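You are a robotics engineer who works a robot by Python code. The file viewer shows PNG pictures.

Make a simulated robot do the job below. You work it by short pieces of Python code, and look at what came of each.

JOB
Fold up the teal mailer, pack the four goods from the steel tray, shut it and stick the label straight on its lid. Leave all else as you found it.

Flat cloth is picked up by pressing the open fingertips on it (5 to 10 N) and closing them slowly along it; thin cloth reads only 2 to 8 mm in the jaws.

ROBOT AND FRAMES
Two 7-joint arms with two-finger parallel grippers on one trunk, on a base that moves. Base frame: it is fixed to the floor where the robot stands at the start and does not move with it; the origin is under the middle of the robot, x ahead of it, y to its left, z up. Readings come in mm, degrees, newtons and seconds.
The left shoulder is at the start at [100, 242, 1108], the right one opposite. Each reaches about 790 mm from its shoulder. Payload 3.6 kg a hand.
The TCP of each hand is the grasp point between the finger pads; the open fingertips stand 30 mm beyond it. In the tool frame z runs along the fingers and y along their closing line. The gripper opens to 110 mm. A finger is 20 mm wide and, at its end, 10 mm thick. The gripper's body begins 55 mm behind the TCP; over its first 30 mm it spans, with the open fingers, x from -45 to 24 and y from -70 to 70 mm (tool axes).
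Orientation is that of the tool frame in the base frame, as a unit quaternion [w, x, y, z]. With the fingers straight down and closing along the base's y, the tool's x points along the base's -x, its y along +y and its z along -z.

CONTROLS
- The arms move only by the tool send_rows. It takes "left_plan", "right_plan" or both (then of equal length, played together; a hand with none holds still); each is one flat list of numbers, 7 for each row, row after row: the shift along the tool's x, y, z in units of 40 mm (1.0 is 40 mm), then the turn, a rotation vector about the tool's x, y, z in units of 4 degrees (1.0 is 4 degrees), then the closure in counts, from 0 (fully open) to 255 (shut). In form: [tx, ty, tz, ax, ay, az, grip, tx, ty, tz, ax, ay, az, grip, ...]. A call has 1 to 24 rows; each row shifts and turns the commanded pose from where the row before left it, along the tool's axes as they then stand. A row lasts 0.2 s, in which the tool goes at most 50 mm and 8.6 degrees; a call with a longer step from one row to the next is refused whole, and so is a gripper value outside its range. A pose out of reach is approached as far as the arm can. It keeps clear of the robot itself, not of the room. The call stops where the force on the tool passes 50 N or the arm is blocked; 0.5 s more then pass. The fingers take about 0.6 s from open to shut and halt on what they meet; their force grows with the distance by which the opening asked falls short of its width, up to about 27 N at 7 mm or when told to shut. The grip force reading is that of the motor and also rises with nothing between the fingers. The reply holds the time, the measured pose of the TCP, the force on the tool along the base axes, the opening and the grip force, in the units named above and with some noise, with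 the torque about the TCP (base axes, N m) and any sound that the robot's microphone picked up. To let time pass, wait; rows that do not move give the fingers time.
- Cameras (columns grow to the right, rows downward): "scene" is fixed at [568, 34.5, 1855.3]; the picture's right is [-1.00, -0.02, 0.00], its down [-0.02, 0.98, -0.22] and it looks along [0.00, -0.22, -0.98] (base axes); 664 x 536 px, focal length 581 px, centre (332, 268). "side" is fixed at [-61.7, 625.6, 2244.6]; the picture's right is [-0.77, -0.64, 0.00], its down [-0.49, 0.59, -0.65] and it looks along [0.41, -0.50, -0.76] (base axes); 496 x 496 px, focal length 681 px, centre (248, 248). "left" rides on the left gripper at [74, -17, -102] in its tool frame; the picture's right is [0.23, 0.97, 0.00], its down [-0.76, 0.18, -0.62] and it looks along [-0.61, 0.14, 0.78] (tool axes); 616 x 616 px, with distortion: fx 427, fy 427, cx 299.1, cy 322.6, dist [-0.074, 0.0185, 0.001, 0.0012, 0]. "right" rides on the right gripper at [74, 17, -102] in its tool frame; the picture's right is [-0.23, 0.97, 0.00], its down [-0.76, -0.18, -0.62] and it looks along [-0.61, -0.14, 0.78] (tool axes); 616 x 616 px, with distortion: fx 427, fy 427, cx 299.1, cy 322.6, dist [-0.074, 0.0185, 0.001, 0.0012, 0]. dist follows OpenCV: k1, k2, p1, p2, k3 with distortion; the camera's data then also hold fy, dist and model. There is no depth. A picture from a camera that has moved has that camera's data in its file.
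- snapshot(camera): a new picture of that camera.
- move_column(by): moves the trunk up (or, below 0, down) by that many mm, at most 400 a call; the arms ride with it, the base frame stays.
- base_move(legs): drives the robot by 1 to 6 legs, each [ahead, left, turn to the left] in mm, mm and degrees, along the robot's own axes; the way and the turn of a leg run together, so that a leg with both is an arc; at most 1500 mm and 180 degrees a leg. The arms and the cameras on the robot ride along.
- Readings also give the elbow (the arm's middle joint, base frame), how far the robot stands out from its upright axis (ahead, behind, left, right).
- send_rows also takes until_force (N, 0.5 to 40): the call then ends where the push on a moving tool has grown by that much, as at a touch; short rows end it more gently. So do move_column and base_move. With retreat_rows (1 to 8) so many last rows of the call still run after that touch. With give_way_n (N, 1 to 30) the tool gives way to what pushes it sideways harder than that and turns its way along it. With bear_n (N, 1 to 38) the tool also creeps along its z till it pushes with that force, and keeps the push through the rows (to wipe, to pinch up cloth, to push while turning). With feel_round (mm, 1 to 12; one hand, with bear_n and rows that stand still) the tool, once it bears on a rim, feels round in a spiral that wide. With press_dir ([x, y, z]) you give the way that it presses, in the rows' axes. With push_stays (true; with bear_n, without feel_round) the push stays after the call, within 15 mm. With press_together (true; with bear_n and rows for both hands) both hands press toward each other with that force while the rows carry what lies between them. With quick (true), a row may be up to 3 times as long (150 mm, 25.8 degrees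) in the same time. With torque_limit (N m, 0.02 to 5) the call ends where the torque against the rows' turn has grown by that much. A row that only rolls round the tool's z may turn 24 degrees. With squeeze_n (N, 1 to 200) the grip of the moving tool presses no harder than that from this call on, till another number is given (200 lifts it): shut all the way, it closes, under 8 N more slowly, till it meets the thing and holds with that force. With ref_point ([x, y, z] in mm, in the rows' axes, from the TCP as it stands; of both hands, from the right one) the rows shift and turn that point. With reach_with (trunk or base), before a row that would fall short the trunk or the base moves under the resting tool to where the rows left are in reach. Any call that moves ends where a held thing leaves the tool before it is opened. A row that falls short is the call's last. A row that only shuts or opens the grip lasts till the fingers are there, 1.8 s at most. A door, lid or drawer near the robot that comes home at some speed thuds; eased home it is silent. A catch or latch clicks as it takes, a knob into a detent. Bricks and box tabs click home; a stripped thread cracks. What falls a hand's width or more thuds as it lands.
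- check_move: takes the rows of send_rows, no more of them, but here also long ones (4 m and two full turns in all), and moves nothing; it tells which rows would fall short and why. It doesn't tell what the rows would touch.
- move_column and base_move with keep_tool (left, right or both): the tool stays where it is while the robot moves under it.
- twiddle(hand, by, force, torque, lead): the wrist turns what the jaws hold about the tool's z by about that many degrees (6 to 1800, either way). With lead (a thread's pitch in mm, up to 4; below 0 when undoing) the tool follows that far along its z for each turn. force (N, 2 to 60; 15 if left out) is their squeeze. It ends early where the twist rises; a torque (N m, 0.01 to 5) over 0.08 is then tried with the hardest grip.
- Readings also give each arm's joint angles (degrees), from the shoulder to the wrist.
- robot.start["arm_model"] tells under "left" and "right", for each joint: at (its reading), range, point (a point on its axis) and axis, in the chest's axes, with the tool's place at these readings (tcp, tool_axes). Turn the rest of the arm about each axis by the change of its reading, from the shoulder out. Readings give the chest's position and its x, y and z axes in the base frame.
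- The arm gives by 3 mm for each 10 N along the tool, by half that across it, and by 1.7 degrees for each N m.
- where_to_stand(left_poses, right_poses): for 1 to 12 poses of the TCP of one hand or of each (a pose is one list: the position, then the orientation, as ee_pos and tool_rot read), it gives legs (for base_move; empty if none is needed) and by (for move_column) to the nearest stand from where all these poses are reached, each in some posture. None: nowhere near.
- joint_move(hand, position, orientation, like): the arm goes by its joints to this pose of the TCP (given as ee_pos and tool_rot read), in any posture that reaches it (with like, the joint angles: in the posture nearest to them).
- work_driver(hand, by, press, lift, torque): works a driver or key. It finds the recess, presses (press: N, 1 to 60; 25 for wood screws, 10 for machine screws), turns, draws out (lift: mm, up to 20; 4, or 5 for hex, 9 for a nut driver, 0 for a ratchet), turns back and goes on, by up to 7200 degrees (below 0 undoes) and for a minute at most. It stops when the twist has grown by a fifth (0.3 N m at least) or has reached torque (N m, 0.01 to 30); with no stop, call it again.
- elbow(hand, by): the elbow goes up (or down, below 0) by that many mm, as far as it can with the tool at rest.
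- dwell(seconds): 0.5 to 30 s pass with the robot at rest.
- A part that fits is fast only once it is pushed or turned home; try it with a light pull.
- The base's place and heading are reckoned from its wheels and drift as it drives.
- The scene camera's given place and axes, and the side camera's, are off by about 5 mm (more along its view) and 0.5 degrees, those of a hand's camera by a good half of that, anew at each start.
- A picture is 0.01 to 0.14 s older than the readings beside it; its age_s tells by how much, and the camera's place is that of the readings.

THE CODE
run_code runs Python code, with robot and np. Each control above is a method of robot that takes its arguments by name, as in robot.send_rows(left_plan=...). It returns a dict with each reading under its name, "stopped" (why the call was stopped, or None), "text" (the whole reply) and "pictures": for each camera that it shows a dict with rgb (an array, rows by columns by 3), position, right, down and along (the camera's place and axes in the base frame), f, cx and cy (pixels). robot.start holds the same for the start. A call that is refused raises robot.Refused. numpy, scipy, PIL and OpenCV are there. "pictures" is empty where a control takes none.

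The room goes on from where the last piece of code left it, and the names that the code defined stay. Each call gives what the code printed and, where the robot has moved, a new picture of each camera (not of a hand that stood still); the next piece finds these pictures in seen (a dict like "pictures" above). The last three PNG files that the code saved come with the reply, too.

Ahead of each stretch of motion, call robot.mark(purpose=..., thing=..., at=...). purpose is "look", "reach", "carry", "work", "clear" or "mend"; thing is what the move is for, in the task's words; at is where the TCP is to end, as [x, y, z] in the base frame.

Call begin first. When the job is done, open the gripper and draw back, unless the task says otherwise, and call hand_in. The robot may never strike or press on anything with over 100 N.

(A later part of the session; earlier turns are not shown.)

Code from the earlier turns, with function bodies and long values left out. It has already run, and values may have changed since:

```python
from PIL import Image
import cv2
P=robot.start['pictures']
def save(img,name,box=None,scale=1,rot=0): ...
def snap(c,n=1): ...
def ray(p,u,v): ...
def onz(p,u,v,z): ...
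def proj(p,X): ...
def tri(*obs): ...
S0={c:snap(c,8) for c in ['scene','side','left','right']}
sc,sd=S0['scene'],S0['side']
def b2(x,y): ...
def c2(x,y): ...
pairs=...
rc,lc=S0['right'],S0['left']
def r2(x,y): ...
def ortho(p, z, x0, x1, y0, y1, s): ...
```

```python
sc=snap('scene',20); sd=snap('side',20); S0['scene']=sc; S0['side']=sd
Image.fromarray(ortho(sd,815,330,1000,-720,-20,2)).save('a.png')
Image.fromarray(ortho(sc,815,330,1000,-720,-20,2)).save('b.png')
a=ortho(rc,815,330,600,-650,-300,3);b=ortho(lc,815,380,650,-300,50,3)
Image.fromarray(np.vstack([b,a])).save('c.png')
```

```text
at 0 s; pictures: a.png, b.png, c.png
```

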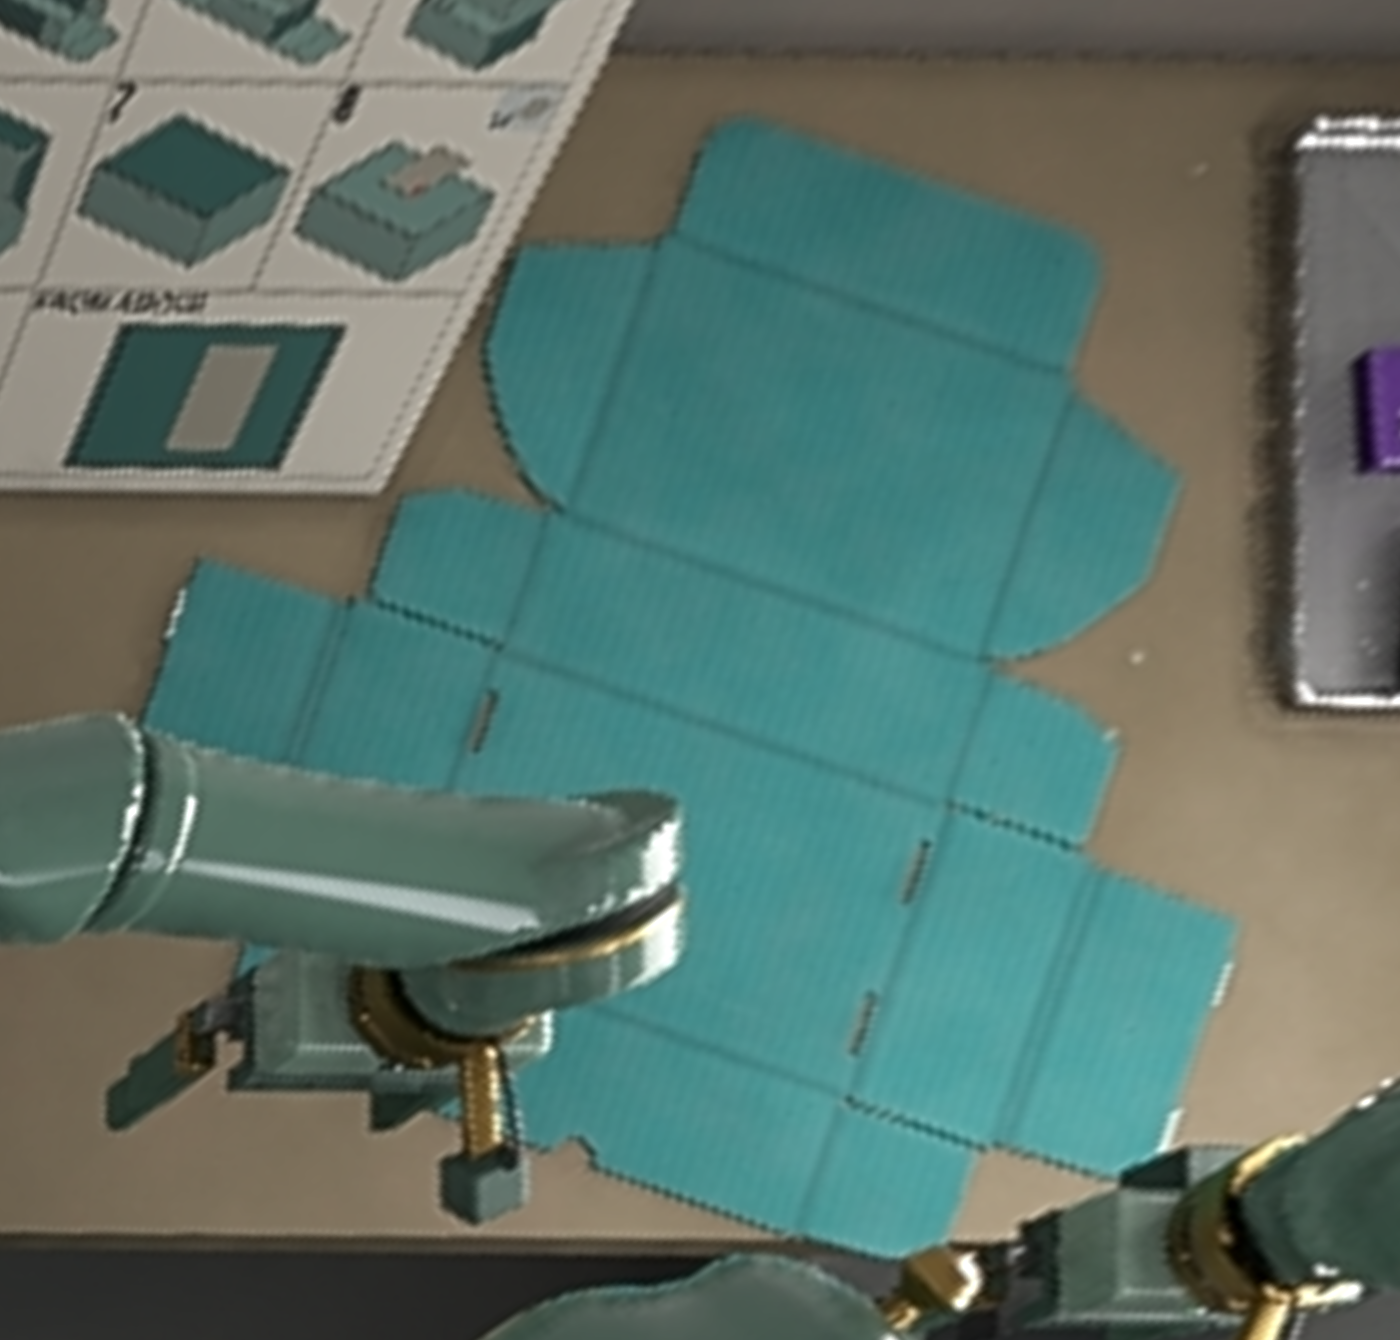

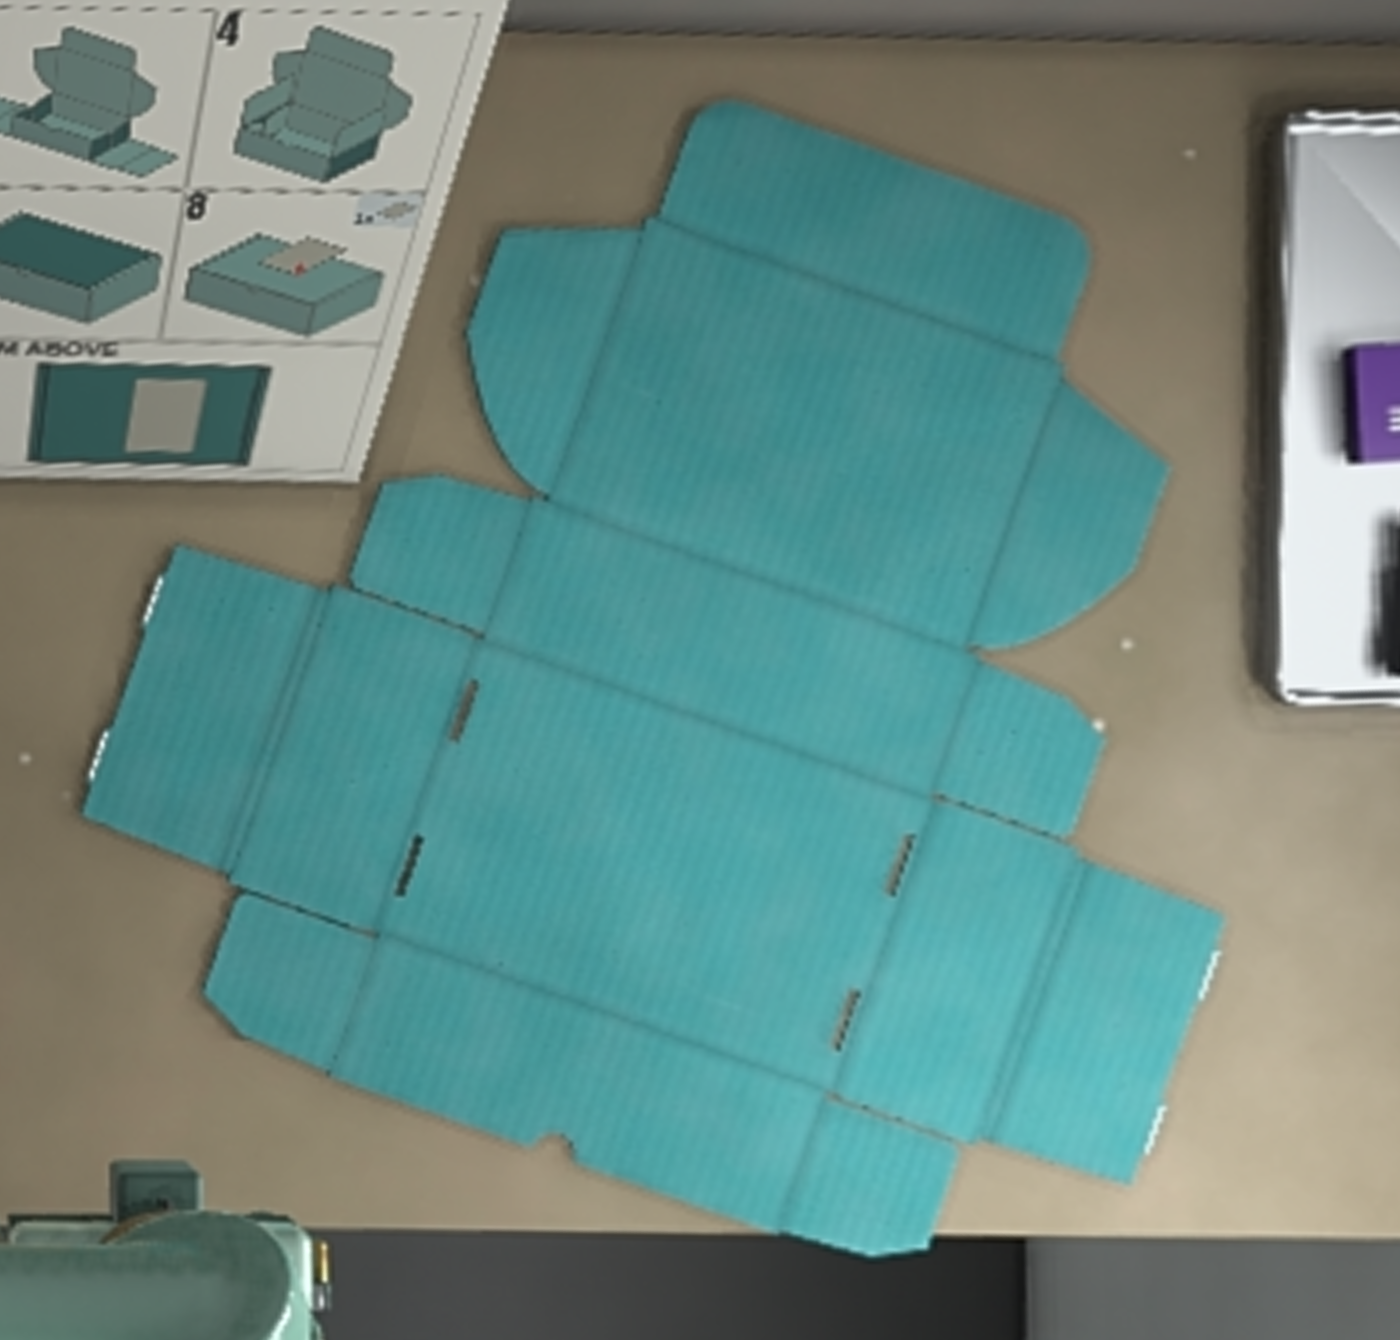

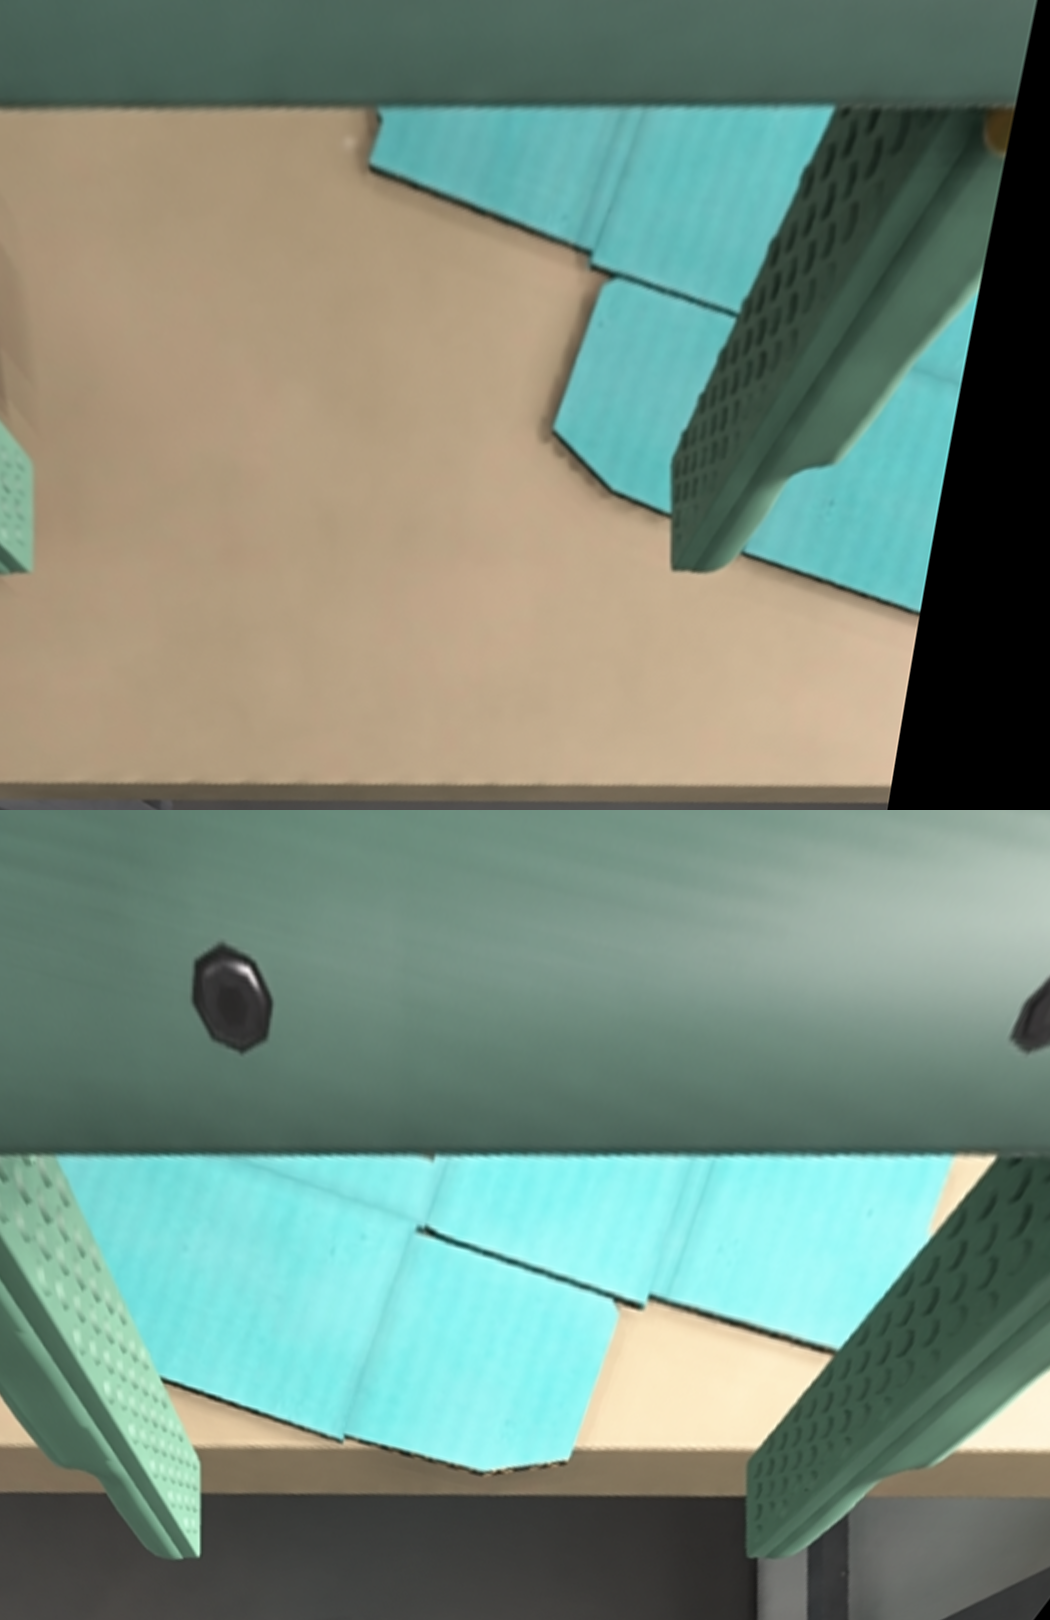

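```python
from scipy.spatial.transform import Rotation as Rot
from scipy.optimize import least_squares
def o2pix(p,c,r,x1=1000,y1=-20,s=2,z=815): return proj(p,[x1-r/s,y1-c/s,z])[0]
obs=[]
for a,b in [((199,557),(176,546)),((502,647),(483,636)),((948,803),(935,797)),((484,721),(464,711)),((916,872),(901,865)),((863,1023),(846,1020)),((1238,919),(1224,915)),((1181,472),(1169,466)),((987,660),(970,650)),((578,1138),(552,1134)),((400,494),(382,484))]:
    obs.append({'side':o2pix(sd,*a),'scene':o2pix(sc,*b)})
obs.append({'side':o2pix(sd,848,1101),'scene':o2pix(sc,832,1096),'right':o2pix(rc,425,1228-810,600,-300,3)})
for a,b in [((570,1459),(929,1247)),((485,1471),(872,1256)),((344,1438),(779,1232)),((643,1305),(976,1143))]:
    obs.append({'right':o2pix(rc,a[0],a[1]-810,600,-300,3),'scene':o2pix(sc,*b)})
for a,b in [((370,165),(83,814)),((554,430),(204,993)),((612,489),(241,1035)),((592,264),(229,883))]:
    obs.append({'left':o2pix(lc,*a,650,50,3),'scene':o2pix(sc,*b)})
def adj(p,d):
    q=dict(p); R=Rot.from_rotvec(np.radians(d[3:6])).as_matrix()
    q['position']=np.array(p['position'])+d[:3]
    for k in ['right','down','along']: q[k]=R@np.array(p[k])
    return q
cams=['scene','side','left','right']
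def res(x):
    C={c:adj(S0[c],x[6*i:6*i+6]) for i,c in enumerate(cams)}
    z=x[24]; r=[]
    for j,o in enumerate(obs):
        X=[x[25+2*j],x[26+2*j],z]
        for c,uv in o.items(): r+=list((proj(C[c],X)[0]-uv)/(0.5 if c in('scene','side') else 1.0))
    for i,c in enumerate(cams):
        k=1 if i<2 else .55
        r+=list(x[6*i:6*i+3]/(4*k))+list(x[6*i+3:6*i+6]/(.4*k))
    return np.array(r)
x0=np.r_[np.zeros(24),815,np.concatenate([onz(sc,*o['scene'],815)[:2] for o in obs])]
f=least_squares(res,x0); print(f.x[:24].reshape(4,6).round(2),f.x[24],np.sqrt(np.linalg.inv(f.jac.T@f.jac)[24,24]));print(f.fun[:-24].round(1))
CAL={c:f.x[6*i:6*i+6] for i,c in enumerate(cams)}; ZB=f.x[24]
scA=adj(sc,CAL['scene'])
cor=np.array([onz(scA,*o2pix(sc,*q),ZB) for q in [(483,636),(935,797),(832,1096),(377,935)]]);print(cor)
C0=cor.mean(0); vv=(cor[0]-cor[1]+cor[3]-cor[2]); uu=(cor[0]-cor[3]+cor[1]-cor[2])
print(C0,np.degrees(np.arctan2(uu[1],uu[0])),np.degrees(np.arctan2(vv[1],vv[0]))-90,np.linalg.norm(uu)/2,np.linalg.norm(vv)/2)
def boxortho(p,C,yaw,Z,X0,X1,Y0,Y1,s,grid=0):
    xs=np.arange(X1,X0,-1/s); ys=np.arange(Y1,Y0,-1/s); Y,X=np.meshgrid(ys,xs)
    c,sn=np.cos(np.radians(yaw)),np.sin(np.radians(yaw))
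    W=np.stack([C[0]+c*X.ravel()-sn*Y.ravel(),C[1]+sn*X.ravel()+c*Y.ravel(),np.full(X.size,C[2]+Z)],1)
    uv=proj(p,W).astype(np.float32)
    im=cv2.remap(p['rgb'],uv[:,0].reshape(X.shape),uv[:,1].reshape(X.shape),cv2.INTER_CUBIC)
    if grid:
        for x in range(int(np.ceil(X0/grid))*grid,int(X1),grid):
            cv2.putText(im,str(x),(12,int((X1-x)*s)+4),0,.4,(255,255,0),1); cv2.line(im,(0,int((X1-x)*s)),(10,int((X1-x)*s)),(255,255,0))
            for y in range(int(np.ceil(Y0/grid))*grid,int(Y1),grid): cv2.circle(im,(int((Y1-y)*s),int((X1-x)*s)),1,(255,0,0),-1)
        for y in range(int(np.ceil(Y0/grid))*grid,int(Y1),grid): cv2.putText(im,str(y),(int((Y1-y)*s)-12,12),0,.4,(255,255,0),1)
    return im
im=boxortho(scA,C0,-19.5,0,-180,400,-300,300,2.5,20); Image.fromarray(im).save('a.png')
```

```text
[[-0.48 -5.74 -5.6  -0.25 -0.05  0.24]
 [ 0.3   2.7   1.4  -0.05 -0.18  0.05]
 [ 0.36  2.38  0.82  0.14 -0.1   0.03]
 [-0.31 -1.46  0.45 -0.09  0.01  0.02]] 819.6940464846041 2.9357252606865454
[-0.3  0.5  0.  -0.4 -0.4 -0.1  0.2 -0.1  0.5 -0.4 -0.2  0.4 -0.4 -0.
  0.2 -0.2  0.  -0.4  0.1  0.2  0.5  0.1 -0.3  0.2  0.3 -0.1 -0.1  0.2
  0.6  0.2 -0.4  0.2 -0.7 -0.   0.4 -0.3 -0.7  1.1  0.  -0.8  0.4  0.1
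 -0.2  0.1  0.1 -0.8 -0.3 -0.1  0.2 -0.6 -0.3  0.1 -0.1  0.5 -0.2 -0.3
 -0.4  0.2 -0.   0.2  0.3  0.1  0.1  0.6  0.7 -0.  -0.2  0.7  0.5  0.2
 -0.   0.1  0.1  0.   0.4 -0.6 -0.7 -0.4  0.1  0.1  0.1 -0.2]
[[ 682.62717173 -268.64464733  819.69404648]
 [ 603.79008619 -493.50559727  819.69404648]
 [ 455.27766503 -442.86786975  819.69404648]
 [ 534.21307162 -216.64203061  819.69404648]]
[ 568.97699864 -355.41503624  819.69404648] -19.06903455021921 -19.27783762145222 157.08309846644798 238.94112797777927
at 0 s; pictures: a.png
```

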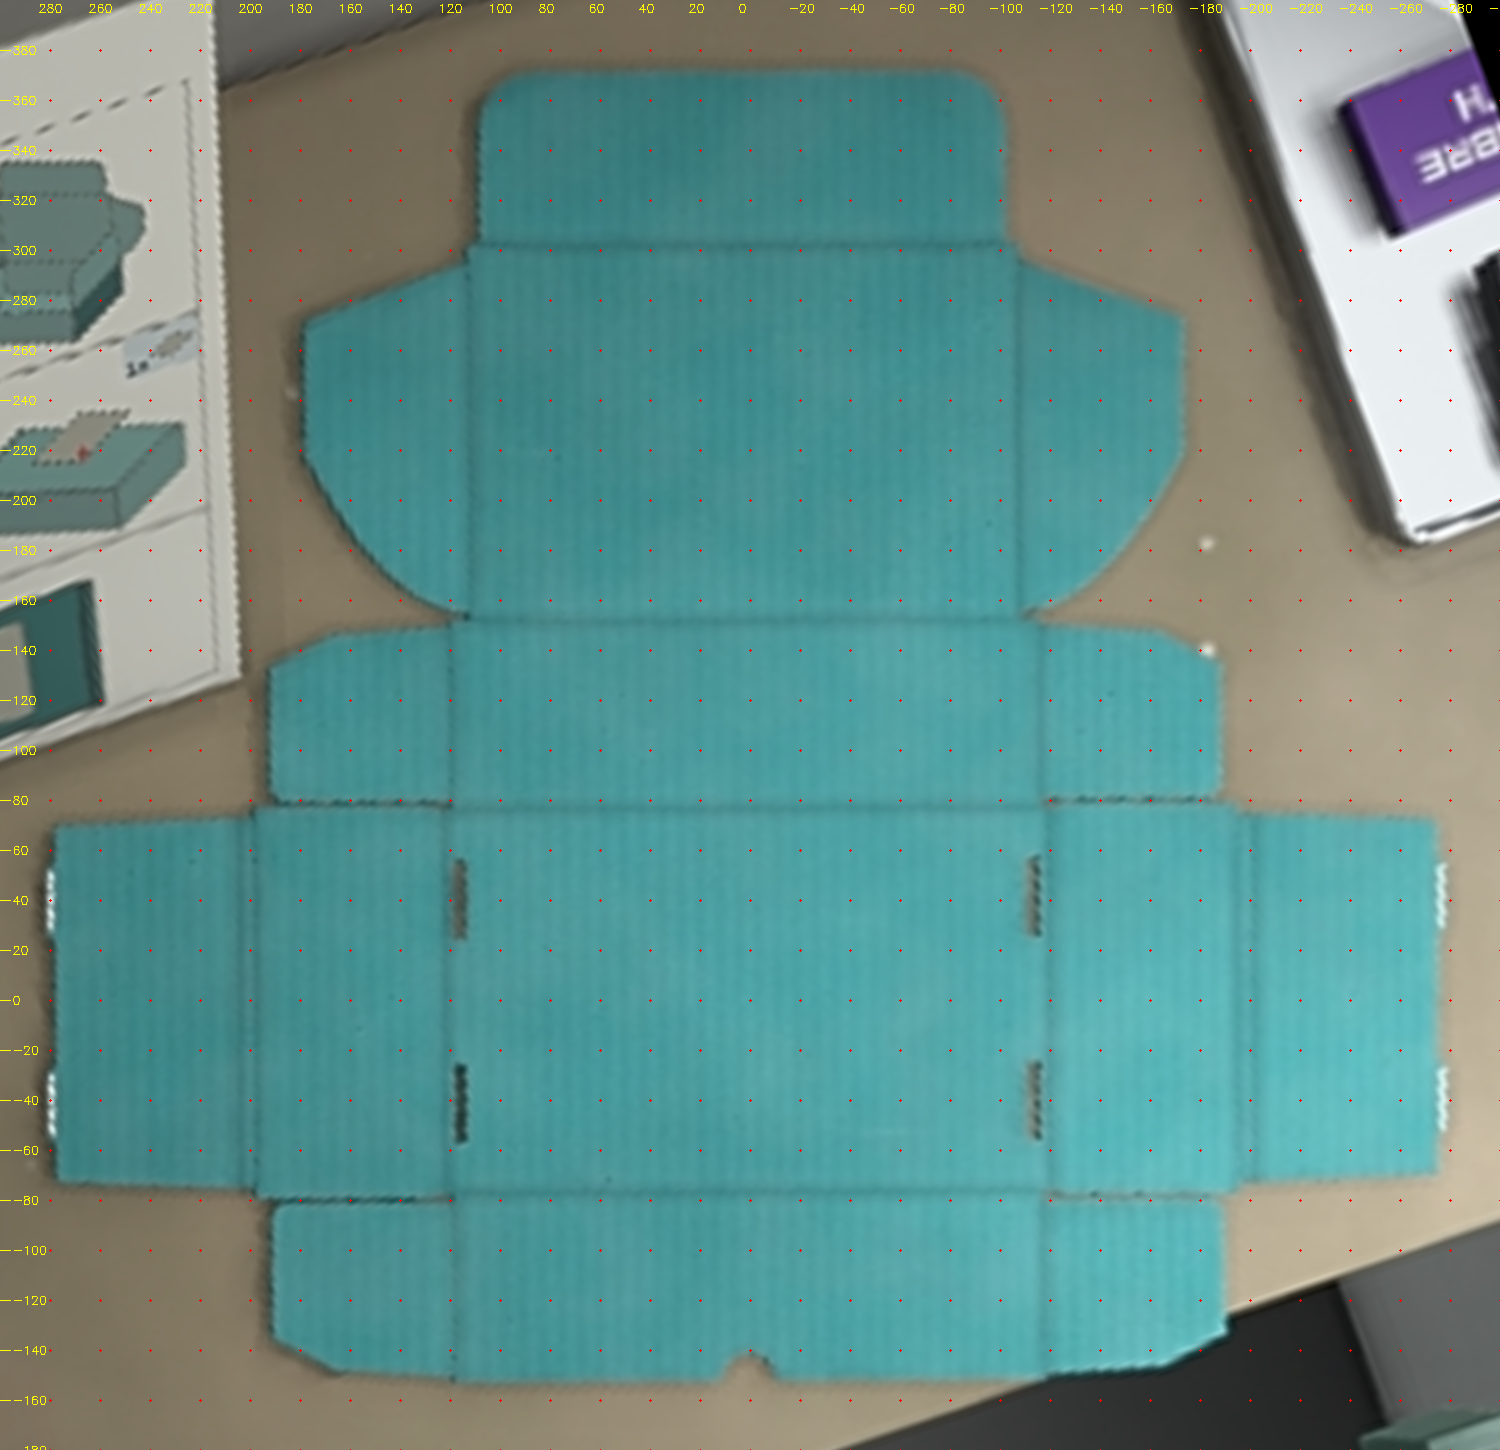

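```python
AM=robot.start['arm_model']
ST=dict(robot.start)
def q2R(q): return Rot.from_quat([q[1],q[2],q[3],q[0]]).as_matrix()
def R2q(R): x,y,z,w=Rot.from_matrix(R).as_quat(); return [w,x,y,z]
def nrm(v): v=np.array(v,float); return v/np.linalg.norm(v)
def Rz(a): return Rot.from_euler('z',a,degrees=True).as_matrix()
def Rx(a): return Rot.from_euler('x',a,degrees=True).as_matrix()
def Ry(a): return Rot.from_euler('y',a,degrees=True).as_matrix()
def fk(h,q,chest=None):
    m=AM[h]; R=np.eye(3); t=np.zeros(3); pts=[];axs=[]
    for i in range(7):
        a=np.array(m['axis'][i]);p=np.array(m['point'][i])
        pts.append(R@p+t);axs.append(R@a)
        Ri=Rot.from_rotvec(a*np.radians(q[i]-m['at'][i])).as_matrix()
        t=t+R@(p-Ri@p); R=R@Ri
    P=R@np.array(m['tcp'])+t; T=R@np.array(m['tool_axes']).T
    pts=np.array(pts);axs=np.array(axs)
    if chest is not None:
        c,A=chest; return c+A@P,A@T,c+pts@A.T,axs@A.T
    return P,T,pts,axs
def chest_of(S): return np.array(S['chest position']),np.array(S['chest axes']).T
for h in ['left','right']:
    P_,T_,pts,axs=fk(h,ST[h+'_joint angles'],chest_of(ST)); print(h,P_.round(1),ST[h+'_ee_pos']);print(T_.round(3));print(pts.round(0));print(axs.round(2))
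def ik(h,P,R,q0,chest,it=60):
    q=np.array(q0,float); rg=np.array(AM[h]['range']); mid=rg.mean(1); hw=(rg[:,1]-rg[:,0])/2
    for k in range(it):
        p,T,pts,axs=fk(h,q,chest)
        e=np.r_[(P-p)/200,Rot.from_matrix(R@T.T).as_rotvec()]
        J=np.vstack([np.cross(axs,p-pts).T/200,axs.T])
        s=(q-mid)/hw; w=1/(1+20*np.abs(s)**12)
        Jp=(w[:,None]*J.T)@np.linalg.inv((J*w)@J.T+1e-3*np.eye(6))
        n=np.linalg.norm(e); 
        dq=Jp@(e*min(1,.3/max(n,1e-9)))+(np.eye(7)-Jp@J)@(-.05*s**7)
        q=np.clip(q+np.degrees(dq),rg[:,0]+2,rg[:,1]-2)
        if n<2e-3 and k>3: break
    p,T,pts,axs=fk(h,q,chest)
    return q,np.linalg.norm(P-p),np.degrees(Rot.from_matrix(R@T.T).magnitude()),pts
Image.fromarray(sd['rgb']).resize((1488,1488),Image.LANCZOS).save('a.png')
Image.fromarray(sc['rgb']).resize((1328,1072),Image.LANCZOS).save('b.png')
```

```text
left [403.5 -78.3 971.1] [404.0, -78.0, 972.0]
[[-1.     0.001  0.001]
 [ 0.001  1.    -0.002]
 [-0.001 -0.002 -1.   ]]
[[ 100.  174. 1107.]
 [ 100.  242. 1107.]
 [ 190.  241. 1133.]
 [ 400.  210. 1191.]
 [ 420.  116. 1187.]
 [ 403.  -78. 1161.]
 [ 403.  -78. 1106.]]
[[-0.   -1.    0.  ]
 [-0.28 -0.    0.96]
 [-0.96  0.01 -0.28]
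 [ 0.28  0.1  -0.95]
 [ 0.09  0.99  0.13]
 [ 0.78  0.37  0.5 ]
 [-0.    0.    1.  ]]
right [ 315.1 -450.1  930.6] [314.8, -450.1, 931.0]
[[-1.     0.001 -0.001]
 [ 0.001  1.    -0.   ]
 [ 0.001 -0.    -1.   ]]
[[ 100. -174. 1107.]
 [ 100. -242. 1107.]
 [  93. -309. 1172.]
 [ 102. -476. 1314.]
 [ 180. -484. 1258.]
 [ 315. -450. 1121.]
 [ 315. -450. 1066.]]
[[-0.   -1.    0.  ]
 [-0.99 -0.   -0.1 ]
 [-0.07 -0.71  0.7 ]
 [ 0.51  0.57  0.64]
 [ 0.69  0.17 -0.7 ]
 [ 0.41 -0.76 -0.5 ]
 [-0.   -0.   -1.  ]]
at 0 s; pictures: a.png, b.png
```

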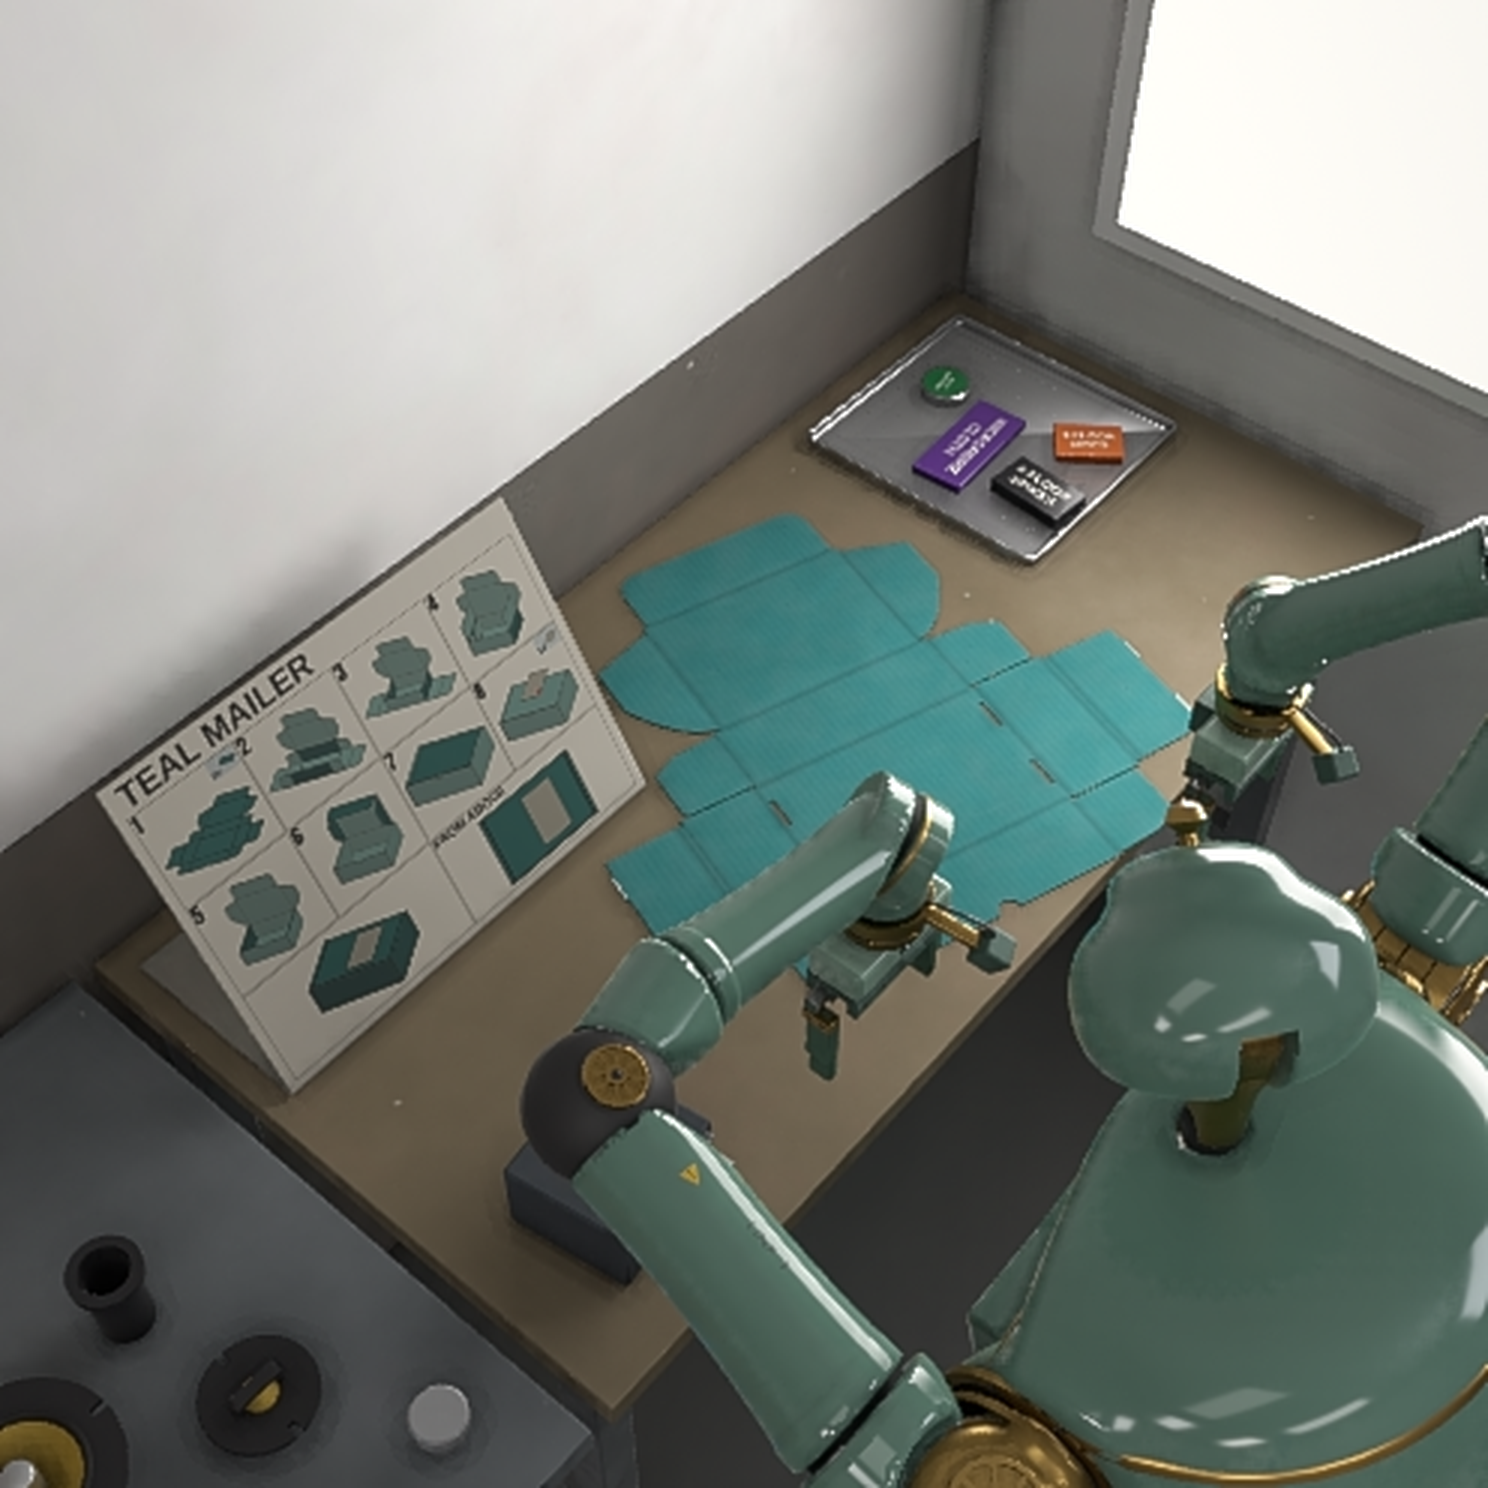

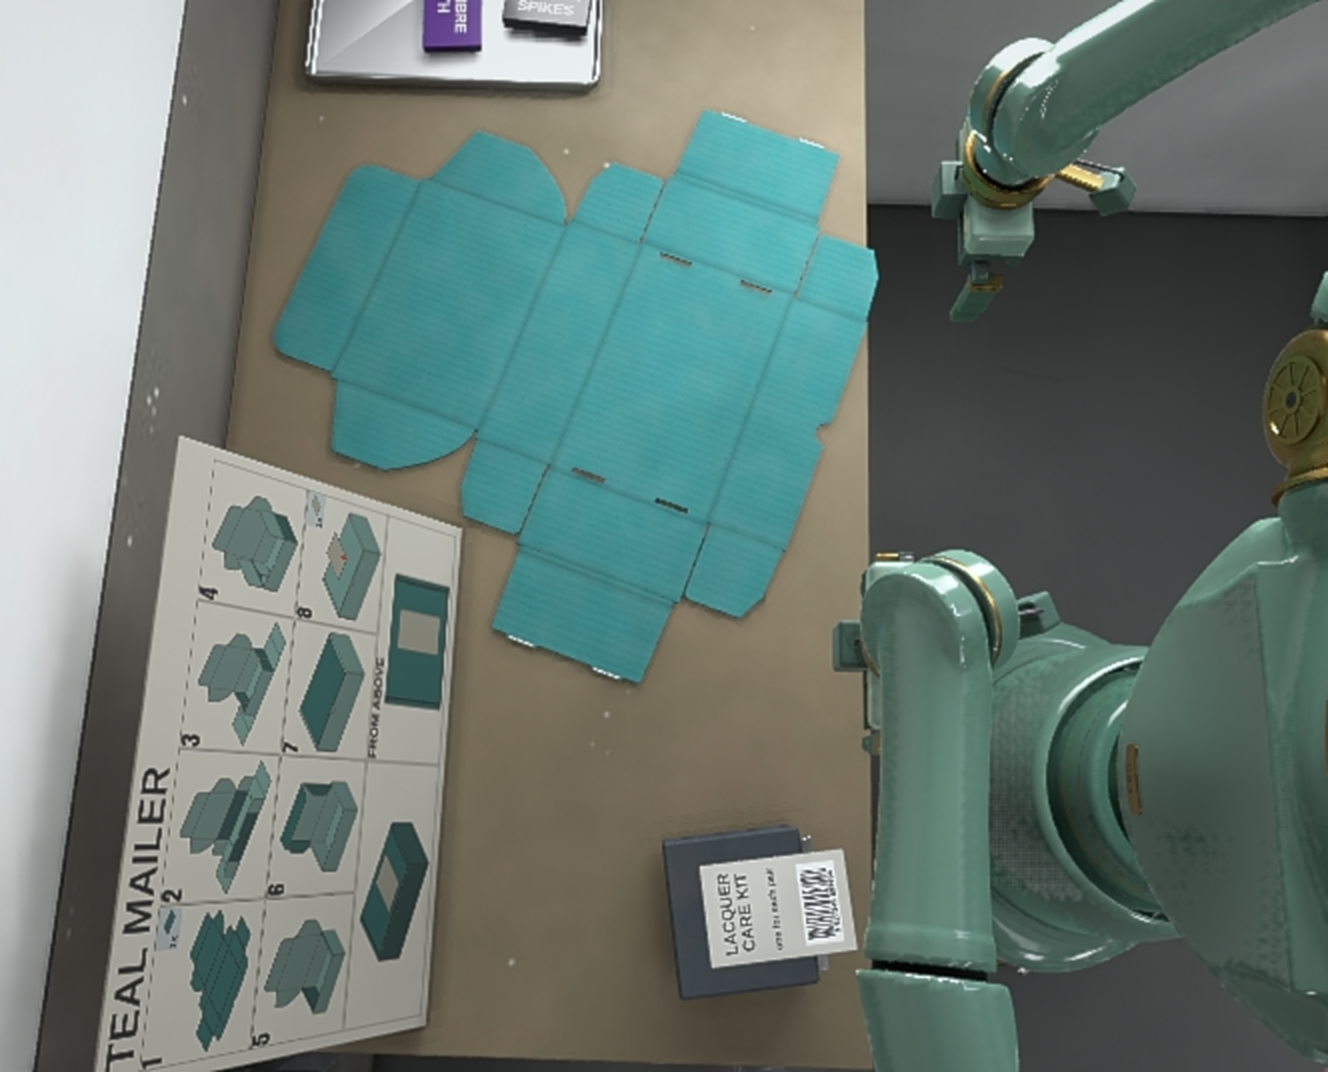

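```python
sdA=adj(sd,CAL['side'])
for nm,(u,v) in {'far right':(960,295),'near right':(1420,527),'near left':(610,1395),'far left':(97,965),'tray1':(812,432),'tray2':(1033,555),'tray3':(1177,425),'tray4':(960,318),'green':(945,383),'purple':(970,443),'black':(1038,488),'orange':(1090,440)}.items():
    print(nm,onz(sdA,u/3-.5,v/3-.5,817 if 'far' in nm or 'near' in nm else 835).round(0))
BOX={'C':np.array([569.3,-354.5,817.]),'yaw':-19.2}
def W(p): return BOX['C']+Rz(BOX['yaw'])@np.array(p,float)
def B(p): return (np.array(p,float)-BOX['C'])@Rz(BOX['yaw'])
def WR(R): return Rz(BOX['yaw'])@R
def ori(z,x):
    z=nrm(z); x=np.array(x,float); x=nrm(x-z*(x@z)); return np.stack([x,np.cross(z,x),z],1)
def sn(a): return np.sin(np.radians(a))
def cs(a): return np.cos(np.radians(a))
def tip(p,R,yoff=0): return np.array(p,float)-R@np.array([0,yoff,30.])
K={}
R=ori([0,-sn(25),-cs(25)],[-1,0,0]); K['Lhold']=('left',tip([-10,85,3],R),R)
R=ori([0,0,-1],[0,-1,0]); K['Rfront']=('right',tip([-152,-50,0],R,55),R); K['Rfront2']=('right',tip([-55,-50,45],R,55),R)
R=ori([0,0,-1],[-1,0,0]); K['Rflap']=('right',tip([240,-175,0],R,-55),R); K['Rside']=('right',tip([0,-277,0],R,-55),R); K['Lside']=('left',tip([0,277,0],R,55),R)
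R=ori([0,sn(45),-cs(45)],[-1,0,0]); p=np.array([230,-152,45.]); 
for a in [0,45,90,110]:
    K['Rlid%d'%a]=('right',np.array([77,0,0])+Ry(-a)@(p-[77,0,0]),Ry(-a)@R)
R=ori([0,sn(55),-cs(55)],[-1,0,0]); K['Rside2']=('right',tip([0,-230,50],R),R)
R=ori([0,-sn(55),-cs(55)],[-1,0,0]); K['Lside2']=('left',tip([0,230,50],R),R)
R=ori([0,0,-1],[-1,0,0]); K['RearB']=('right',tip([90,-170,30],R),R);K['LearB']=('left',tip([90,170,30],R),R);K['Rin']=('right',tip([0,-50,60],R),R);K['Lin']=('left',tip([0,50,60],R),R)
c0,A0=chest_of(ST)
for st in [(90,-320,0),(70,-280,-8)]:
    print(st); ch=(np.array([st[0],st[1],0])+Rz(st[2])@c0,Rz(st[2])@A0)
    for k,(h,p,R) in K.items():
        q,ep,er,pts=ik(h,W(p),WR(R),ST[h+'_joint angles'],ch,150)
        print(k,q.round(0),round(ep,1),round(er,1),'elbow',pts[3].round(0))
```

```text
far right [ 964. -969.  817.]
near right [ 385. -960.  817.]
near left [401. 233. 817.]
far left [984. 234. 817.]
tray1 [ 933. -663.  835.]
tray2 [ 652. -660.  835.]
tray3 [ 647. -916.  835.]
tray4 [ 927. -916.  835.]
green [ 874. -816.  835.]
purple [ 797. -755.  835.]
black [ 704. -743.  835.]
orange [ 704. -838.  835.]
(90, -320, 0)
Lhold [ 100.   31. -102.   95.  -93.   71. -162.] 0.1 0.0 elbow [ 472.   57. 1086.]
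Rfront [-64. 145.  65. 125. 108. -79.  56.] 83.6 15.7 elbow [ 456. -719. 1157.]
Rfront2 [-64. 145.  70. 110. 122. -87.  36.] 55.6 9.2 elbow [ 456. -718. 1159.]
Rflap [-64. 145.  55.  58. 138. -79.  70.] 125.7 14.5 elbow [ 456. -721. 1152.]
Rside [-40. 139.  29. 128. 107. -54. 105.] 0.1 0.0 elbow [ 402. -754. 1234.]
Lside [ 115.   30. -121.   91. -101.   77. -165.] 0.1 0.1 elbow [ 469.   57. 1151.]
Rlid0 [-64. 134.  61.  70. 162. -53.  25.] 89.9 10.5 elbow [ 422. -768. 1146.]
Rlid45 [-29. 140.  11. 119. 124.  25.  14.] 0.1 0.0 elbow [ 374. -757. 1268.]
Rlid90 [ 44.  73. -65. 142. -27. -52. 111.] 27.0 3.4 elbow [ 260. -853. 1014.]
Rlid110 [  70.   67. -114.  141.  -56.  -79.  127.] 0.1 0.0 elbow [ 306. -839. 1019.]
Rside2 [ 31.  94. -45. 126. 148. -37.  20.] 0.1 0.0 elbow [ 209. -874. 1116.]
Lside2 [  76.   42.  -63.   67.  -90.  106. -170.] 3.1 42.6 elbow [ 420.  109. 1006.]
RearB [-51. 142.  46. 105. 125. -70.  94.] 0.2 0.0 elbow [ 431. -736. 1205.]
LearB [ 114.   11. -120.   64.  -91.   83. -170.] 0.6 7.2 elbow [ 498.  -44. 1152.]
Rin [-64. 145.  73. 110. 124. -90. 127.] 51.9 8.6 elbow [ 456. -718. 1160.]
Lin [ 115.   12. -107.   92. -105.   90. -148.] 0.0 0.0 elbow [ 495.  -41. 1165.]
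(70, -280, -8)
Lhold [  99.   36. -101.   96.  -95.   70. -156.] 0.0 0.0 elbow [ 490.   68. 1084.]
Rfront [-64. 145.  66. 119. 111. -78.  43.] 102.1 17.8 elbow [ 377. -726. 1157.]
Rfront2 [-64. 145.  70. 102. 124. -86.  24.] 99.3 15.0 elbow [ 377. -725. 1159.]
Rflap [-64. 145.  56.  47. 141. -81.  63.] 230.8 25.2 elbow [ 377. -728. 1152.]
Rside [-49. 142.  40. 116. 115. -62.  93.] 0.2 0.0 elbow [ 345. -743. 1207.]
Lside [ 114.   37. -119.   93. -105.   80. -161.] 0.0 0.0 elbow [ 486.   74. 1144.]
Rlid0 [-64. 145.  73.  53. 162. -67.  28.] 179.3 17.6 elbow [ 377. -725. 1160.]
Rlid45 [-45. 137.  34. 104. 112.   6.  28.] 0.0 0.0 elbow [ 320. -763. 1212.]
Rlid90 [ 28.  56. -36. 135.  -3. -29.  71.] 0.0 0.0 elbow [ 172. -790.  931.]
Rlid110 [ 58.  65. -90. 133. -64. -56. 127.] 0.0 0.0 elbow [ 208. -817.  996.]
Rside2 [-59. 105.  47. 113. 160. -43.  15.] 0.1 0.1 elbow [ 193. -841. 1119.]
Lside2 [  70.   48.  -56.   73.  -90.  102. -170.] 2.4 36.6 elbow [428. 133. 998.]
RearB [-63. 145.  61.  90. 126. -82.  87.] 17.6 2.6 elbow [ 376. -727. 1160.]
LearB [ 114.   17. -121.   66.  -92.   83. -170.] 0.4 3.3 elbow [ 512.  -31. 1153.]
Rin [-64. 145.  72. 101. 126. -89. 115.] 95.8 14.5 elbow [ 377. -725. 1160.]
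Lin [ 115.   16. -107.   92. -106.   90. -146.] 0.0 0.0 elbow [ 510.  -35. 1162.]
at 0 s; pictures: none, as the robot has not moved
```

```python
def rv(a,t):
    a=np.asarray(a); Kk=np.array([[0,-a[2],a[1]],[a[2],0,-a[0]],[-a[1],a[0],0]]); return np.eye(3)+np.sin(t)*Kk+(1-np.cos(t))*Kk@Kk
def sub1(w,u,v):
    u=u-w*(w@u); v=v-w*(w@v); return np.arctan2(w@np.cross(u,v),u@v)
def sub2(w1,w2,u,v):
    d=w1@w2; al=(d*(w2@u)-w1@v)/(d*d-1); be=(d*(w1@v)-w2@u)/(d*d-1); c=np.cross(w1,w2)
    g=(u@u-al*al-be*be-2*al*be*d)/(c@c)
    if g<0: return []
    return [(sub1(w1,z,v),sub1(w2,u,z)) for z in [al*w1+be*w2+s*np.sqrt(g)*c for s in(1,-1)]]
def dec3(a,R):
    out=[]
    for t1,t2 in sub2(a[0],a[1],a[2],R@a[2]):
        Rr=(rv(a[0],t1)@rv(a[1],t2)).T@R; e=nrm(np.cross(a[2],a[1])); out.append((t1,t2,sub1(a[2],e,Rr@e)))
    return out
def wrap(a): return (np.array(a)+180)%360-180
def allik(h,P,R,chest,step=6):
    m=AM[h]; ax=np.array([nrm(a) for a in m['axis']]); pt=np.array(m['point']); at=np.array(m['at']); rg=np.array(m['range']); mid=rg.mean(1)
    c,A=chest; P=A.T@(P-c); R=A.T@R; T0=np.array(m['tool_axes']).T
    S=pt[1]; Wc0=pt[5]; Rt=R@T0.T; Wc=P+Rt@(Wc0-np.array(m['tcp'])); D=np.linalg.norm(Wc-S)
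    q4s=np.arange(2,144.1,.25); ds=[np.linalg.norm(pt[3]+rv(ax[3],np.radians(q-at[3]))@(Wc0-pt[3])-S) for q in q4s[::8]]
    ds=np.array(ds); qs=q4s[::8]; i0=ds.argmax()
    if D>ds.max() or D<ds[-1]: return []
    q4=np.interp(-D,-ds[i0:],qs[i0:]); R4=rv(ax[3],np.radians(q4-at[3])); w=nrm(pt[3]+R4@(Wc0-pt[3])-S); n=nrm(Wc-S)
    cr=np.cross(w,n); R0=rv(nrm(cr),np.arctan2(np.linalg.norm(cr),w@n)); out=[]
    for ps in range(0,360,step):
        Rs=rv(n,np.radians(ps))@R0; el=c+A@(S+Rs@(pt[3]-S))
        ws=dec3(ax[4:],(Rs@R4).T@Rt)
        for s3 in dec3(ax[:3],Rs):
            for w3 in ws:
                q=at+np.degrees(np.r_[s3,0,w3]); q[3]=q4; q=mid+wrap(q-mid)
                mg=np.minimum(q-rg[:,0],rg[:,1]-q); mg[3]=max(mg[3],30) 
                if mg.min()>0: out.append((mg.min(),q,el))
    return out
def showik(h,P,R,ch,zmin=950):
    o=[s for s in allik(h,P,R,ch) if s[2][2]>zmin]; r=[]
    for sg in (1,-1):
        oo=[s for s in o if s[1][5]*sg>0]
        if oo: s=max(oo,key=lambda s:s[0]); r.append('m%2d %s ez%d (%d..%d)'%(s[0],s[1].round(0).astype(int),s[2][2],min(t[2][2] for t in oo),max(t[2][2] for t in oo)))
        else: r.append('--')
    return ' | '.join(r)
for st,dz in [((90,-320,0),0),((90,-300,-10),80)]:
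    print(st); ch=(np.array([st[0],st[1],dz])+Rz(st[2])@c0,Rz(st[2])@A0)
    for k,(h,p,R) in K.items(): print(k.ljust(8),showik(h,W(p),WR(R),ch))
```

```text
(90, -320, 0)
Lhold    m10 [ 102   30 -105   95  -90   68 -162] ez1097 (976..1188) | m48 [  69   26  -59   95  115 -109   74] ez958 (958..1203)
Rfront   m 9 [ 135    4 -135  123  -90   46 -163] ez1254 (978..1293) | m30 [ 114   18 -115  123  110  -79   54] ez1152 (955..1301)
Rfront2  m23 [  90   27  -80  109 -141  121  148] ez1048 (1003..1289) | m35 [ 116   25 -110  109  122  -86   35] ez1164 (962..1289)
Rflap    m21 [ 73  -1  -1  48 127 139 148] ez974 (974..1147) | m44 [  96   22  -90   48  118 -101   77] ez1070 (974..1147)
Rside    m30 [ 107   59 -110  128 -125   90 -118] ez1111 (982..1247) | m30 [ 107   59 -110  128  108  -90  116] ez1111 (958..1247)
Lside    m 7 [ 120   27 -130   91  -92   70 -165] ez1175 (985..1219) | m50 [  88   35  -82   91  113 -110   71] ez1042 (951..1219)
Rlid0    m13 [112  -9 131  67  70 103 107] ez1135 (950..1164) | m50 [ 62  34 -30  67 114 -96  59] ez951 (950..1164)
Rlid45   m30 [  91   70  -87  119 -132   33 -122] ez1081 (960..1286) | m30 [ 105   69 -104  119   59  -28   80] ez1106 (960..1286)
Rlid90   -- | --
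Rlid110  m30 [  69   67 -113  141   79   79  -98] ez1017 (951..1063) | m30 [  69   67 -113  141  -56  -79  127] ez1017 (951..1063)
Rside2   m30 [-13 114 -15 126   3  29 137] ez1203 (971..1274) | m30 [-23  78  18 126 132 -52  41] ez1045 (971..1274)
Lside2   m33 [ 102   41 -113   65  -49   91  137] ez1092 (952..1151) | m16 [  64   31  -32   65  148 -130   53] ez952 (952..1151)
RearB    m38 [ 109   47 -105  105 -117   94 -131] ez1124 (989..1243) | m38 [ 109   47 -105  105  119  -94  105] ez1124 (950..1243)
LearB    m12 [ 73   1 -35  63 151 151 131] ez972 (956..1059) | m37 [  99   15  -92   63  121 -104   62] ez1087 (956..1193)
Rin      m35 [ 119   25 -111  109 -105   86 -106] ez1179 (1017..1301) | m35 [ 119   25 -111  109  125  -86  124] ez1179 (975..1301)
Lin      m24 [ 124    8 -119   92  -89   77 -147] ez1207 (1030..1284) | m36 [ 100   14  -88   92  123 -112   96] ez1090 (977..1284)
(90, -300, -10)
Lhold    m18 [  97   40 -114   99  -92   53 -153] ez1150 (1013..1235) | m45 [  43   26  -35   99  100 -117   72] ez950 (950..1235)
Rfront   m 9 [  80   15  -95  109 -148  106  162] ez1063 (950..1297) | m34 [  89   13 -105  109   99  -93   47] ez1107 (950..1297)
Rfront2  m23 [  90   16  -93   95 -135  102  148] ez1116 (975..1303) | m38 [  85   16  -88   95  108 -108   33] ez1095 (975..1303)
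Rflap    -- | --
Rside    m31 [  96   43 -110  113 -129   82 -121] ez1146 (1015..1246) | m31 [  96   43 -110  113   98  -82  106] ez1146 (959..1246)
Lside    m18 [ 109   41 -127   97 -107   66 -153] ez1195 (958..1243) | m47 [  63   43  -61   97   99 -113   73] ez1039 (958..1243)
Rlid0    m19 [  92   16 -124   28  -28   70  153] ez1111 (1045..1122) | m30 [ 78  17 -62  28 131 -82  27] ez1069 (1045..1122)
Rlid45   m34 [  80   52  -85  104 -130   25 -132] ez1105 (986..1261) | m40 [  95   51 -104  104   49  -16   78] ez1148 (955..1261)
Rlid90   m30 [  75   58 -107  127  106   56  -76] ez1090 (959..1163) | m30 [  75   58 -107  127  -45  -56  134] ez1090 (959..1163)
Rlid110  m30 [  67   52 -114  121   73   75  -84] ez1054 (956..1106) | m30 [  67   52 -114  121  -65  -75  138] ez1054 (956..1106)
Rside2   m12 [ 103   68 -129  110  -31   32  159] ez1169 (1150..1271) | m34 [ 30  64 -39 110 126 -59  37] ez1047 (954..1271)
Lside2   m36 [  90   54 -109   70  -49   80  136] ez1133 (961..1213) | m26 [  43   31   -7   70  138 -136   51] ez968 (951..1213)
RearB    m37 [ 100   30 -109   89 -116   83 -134] ez1165 (957..1262) | m54 [  86   32  -88   89  107 -100   98] ez1108 (957..1262)
LearB    m16 [ 57   7 -23  74 143 147 132] ez982 (971..1242) | m51 [ 89  29 -89  74 109 -97  66] ez1116 (971..1242)
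Rin      m37 [  97   15  -99   96 -126   96 -118] ez1150 (1048..1316) | m38 [  88   16  -88   96  110 -108  124] ez1108 (984..1316)
Lin      m34 [ 107   22 -112  100 -113   82 -136] ez1199 (983..1314) | m44 [  79   24  -76  100  110 -120  103] ez1072 (983..1314)
at 0 s; pictures: none, as the robot has not moved
```

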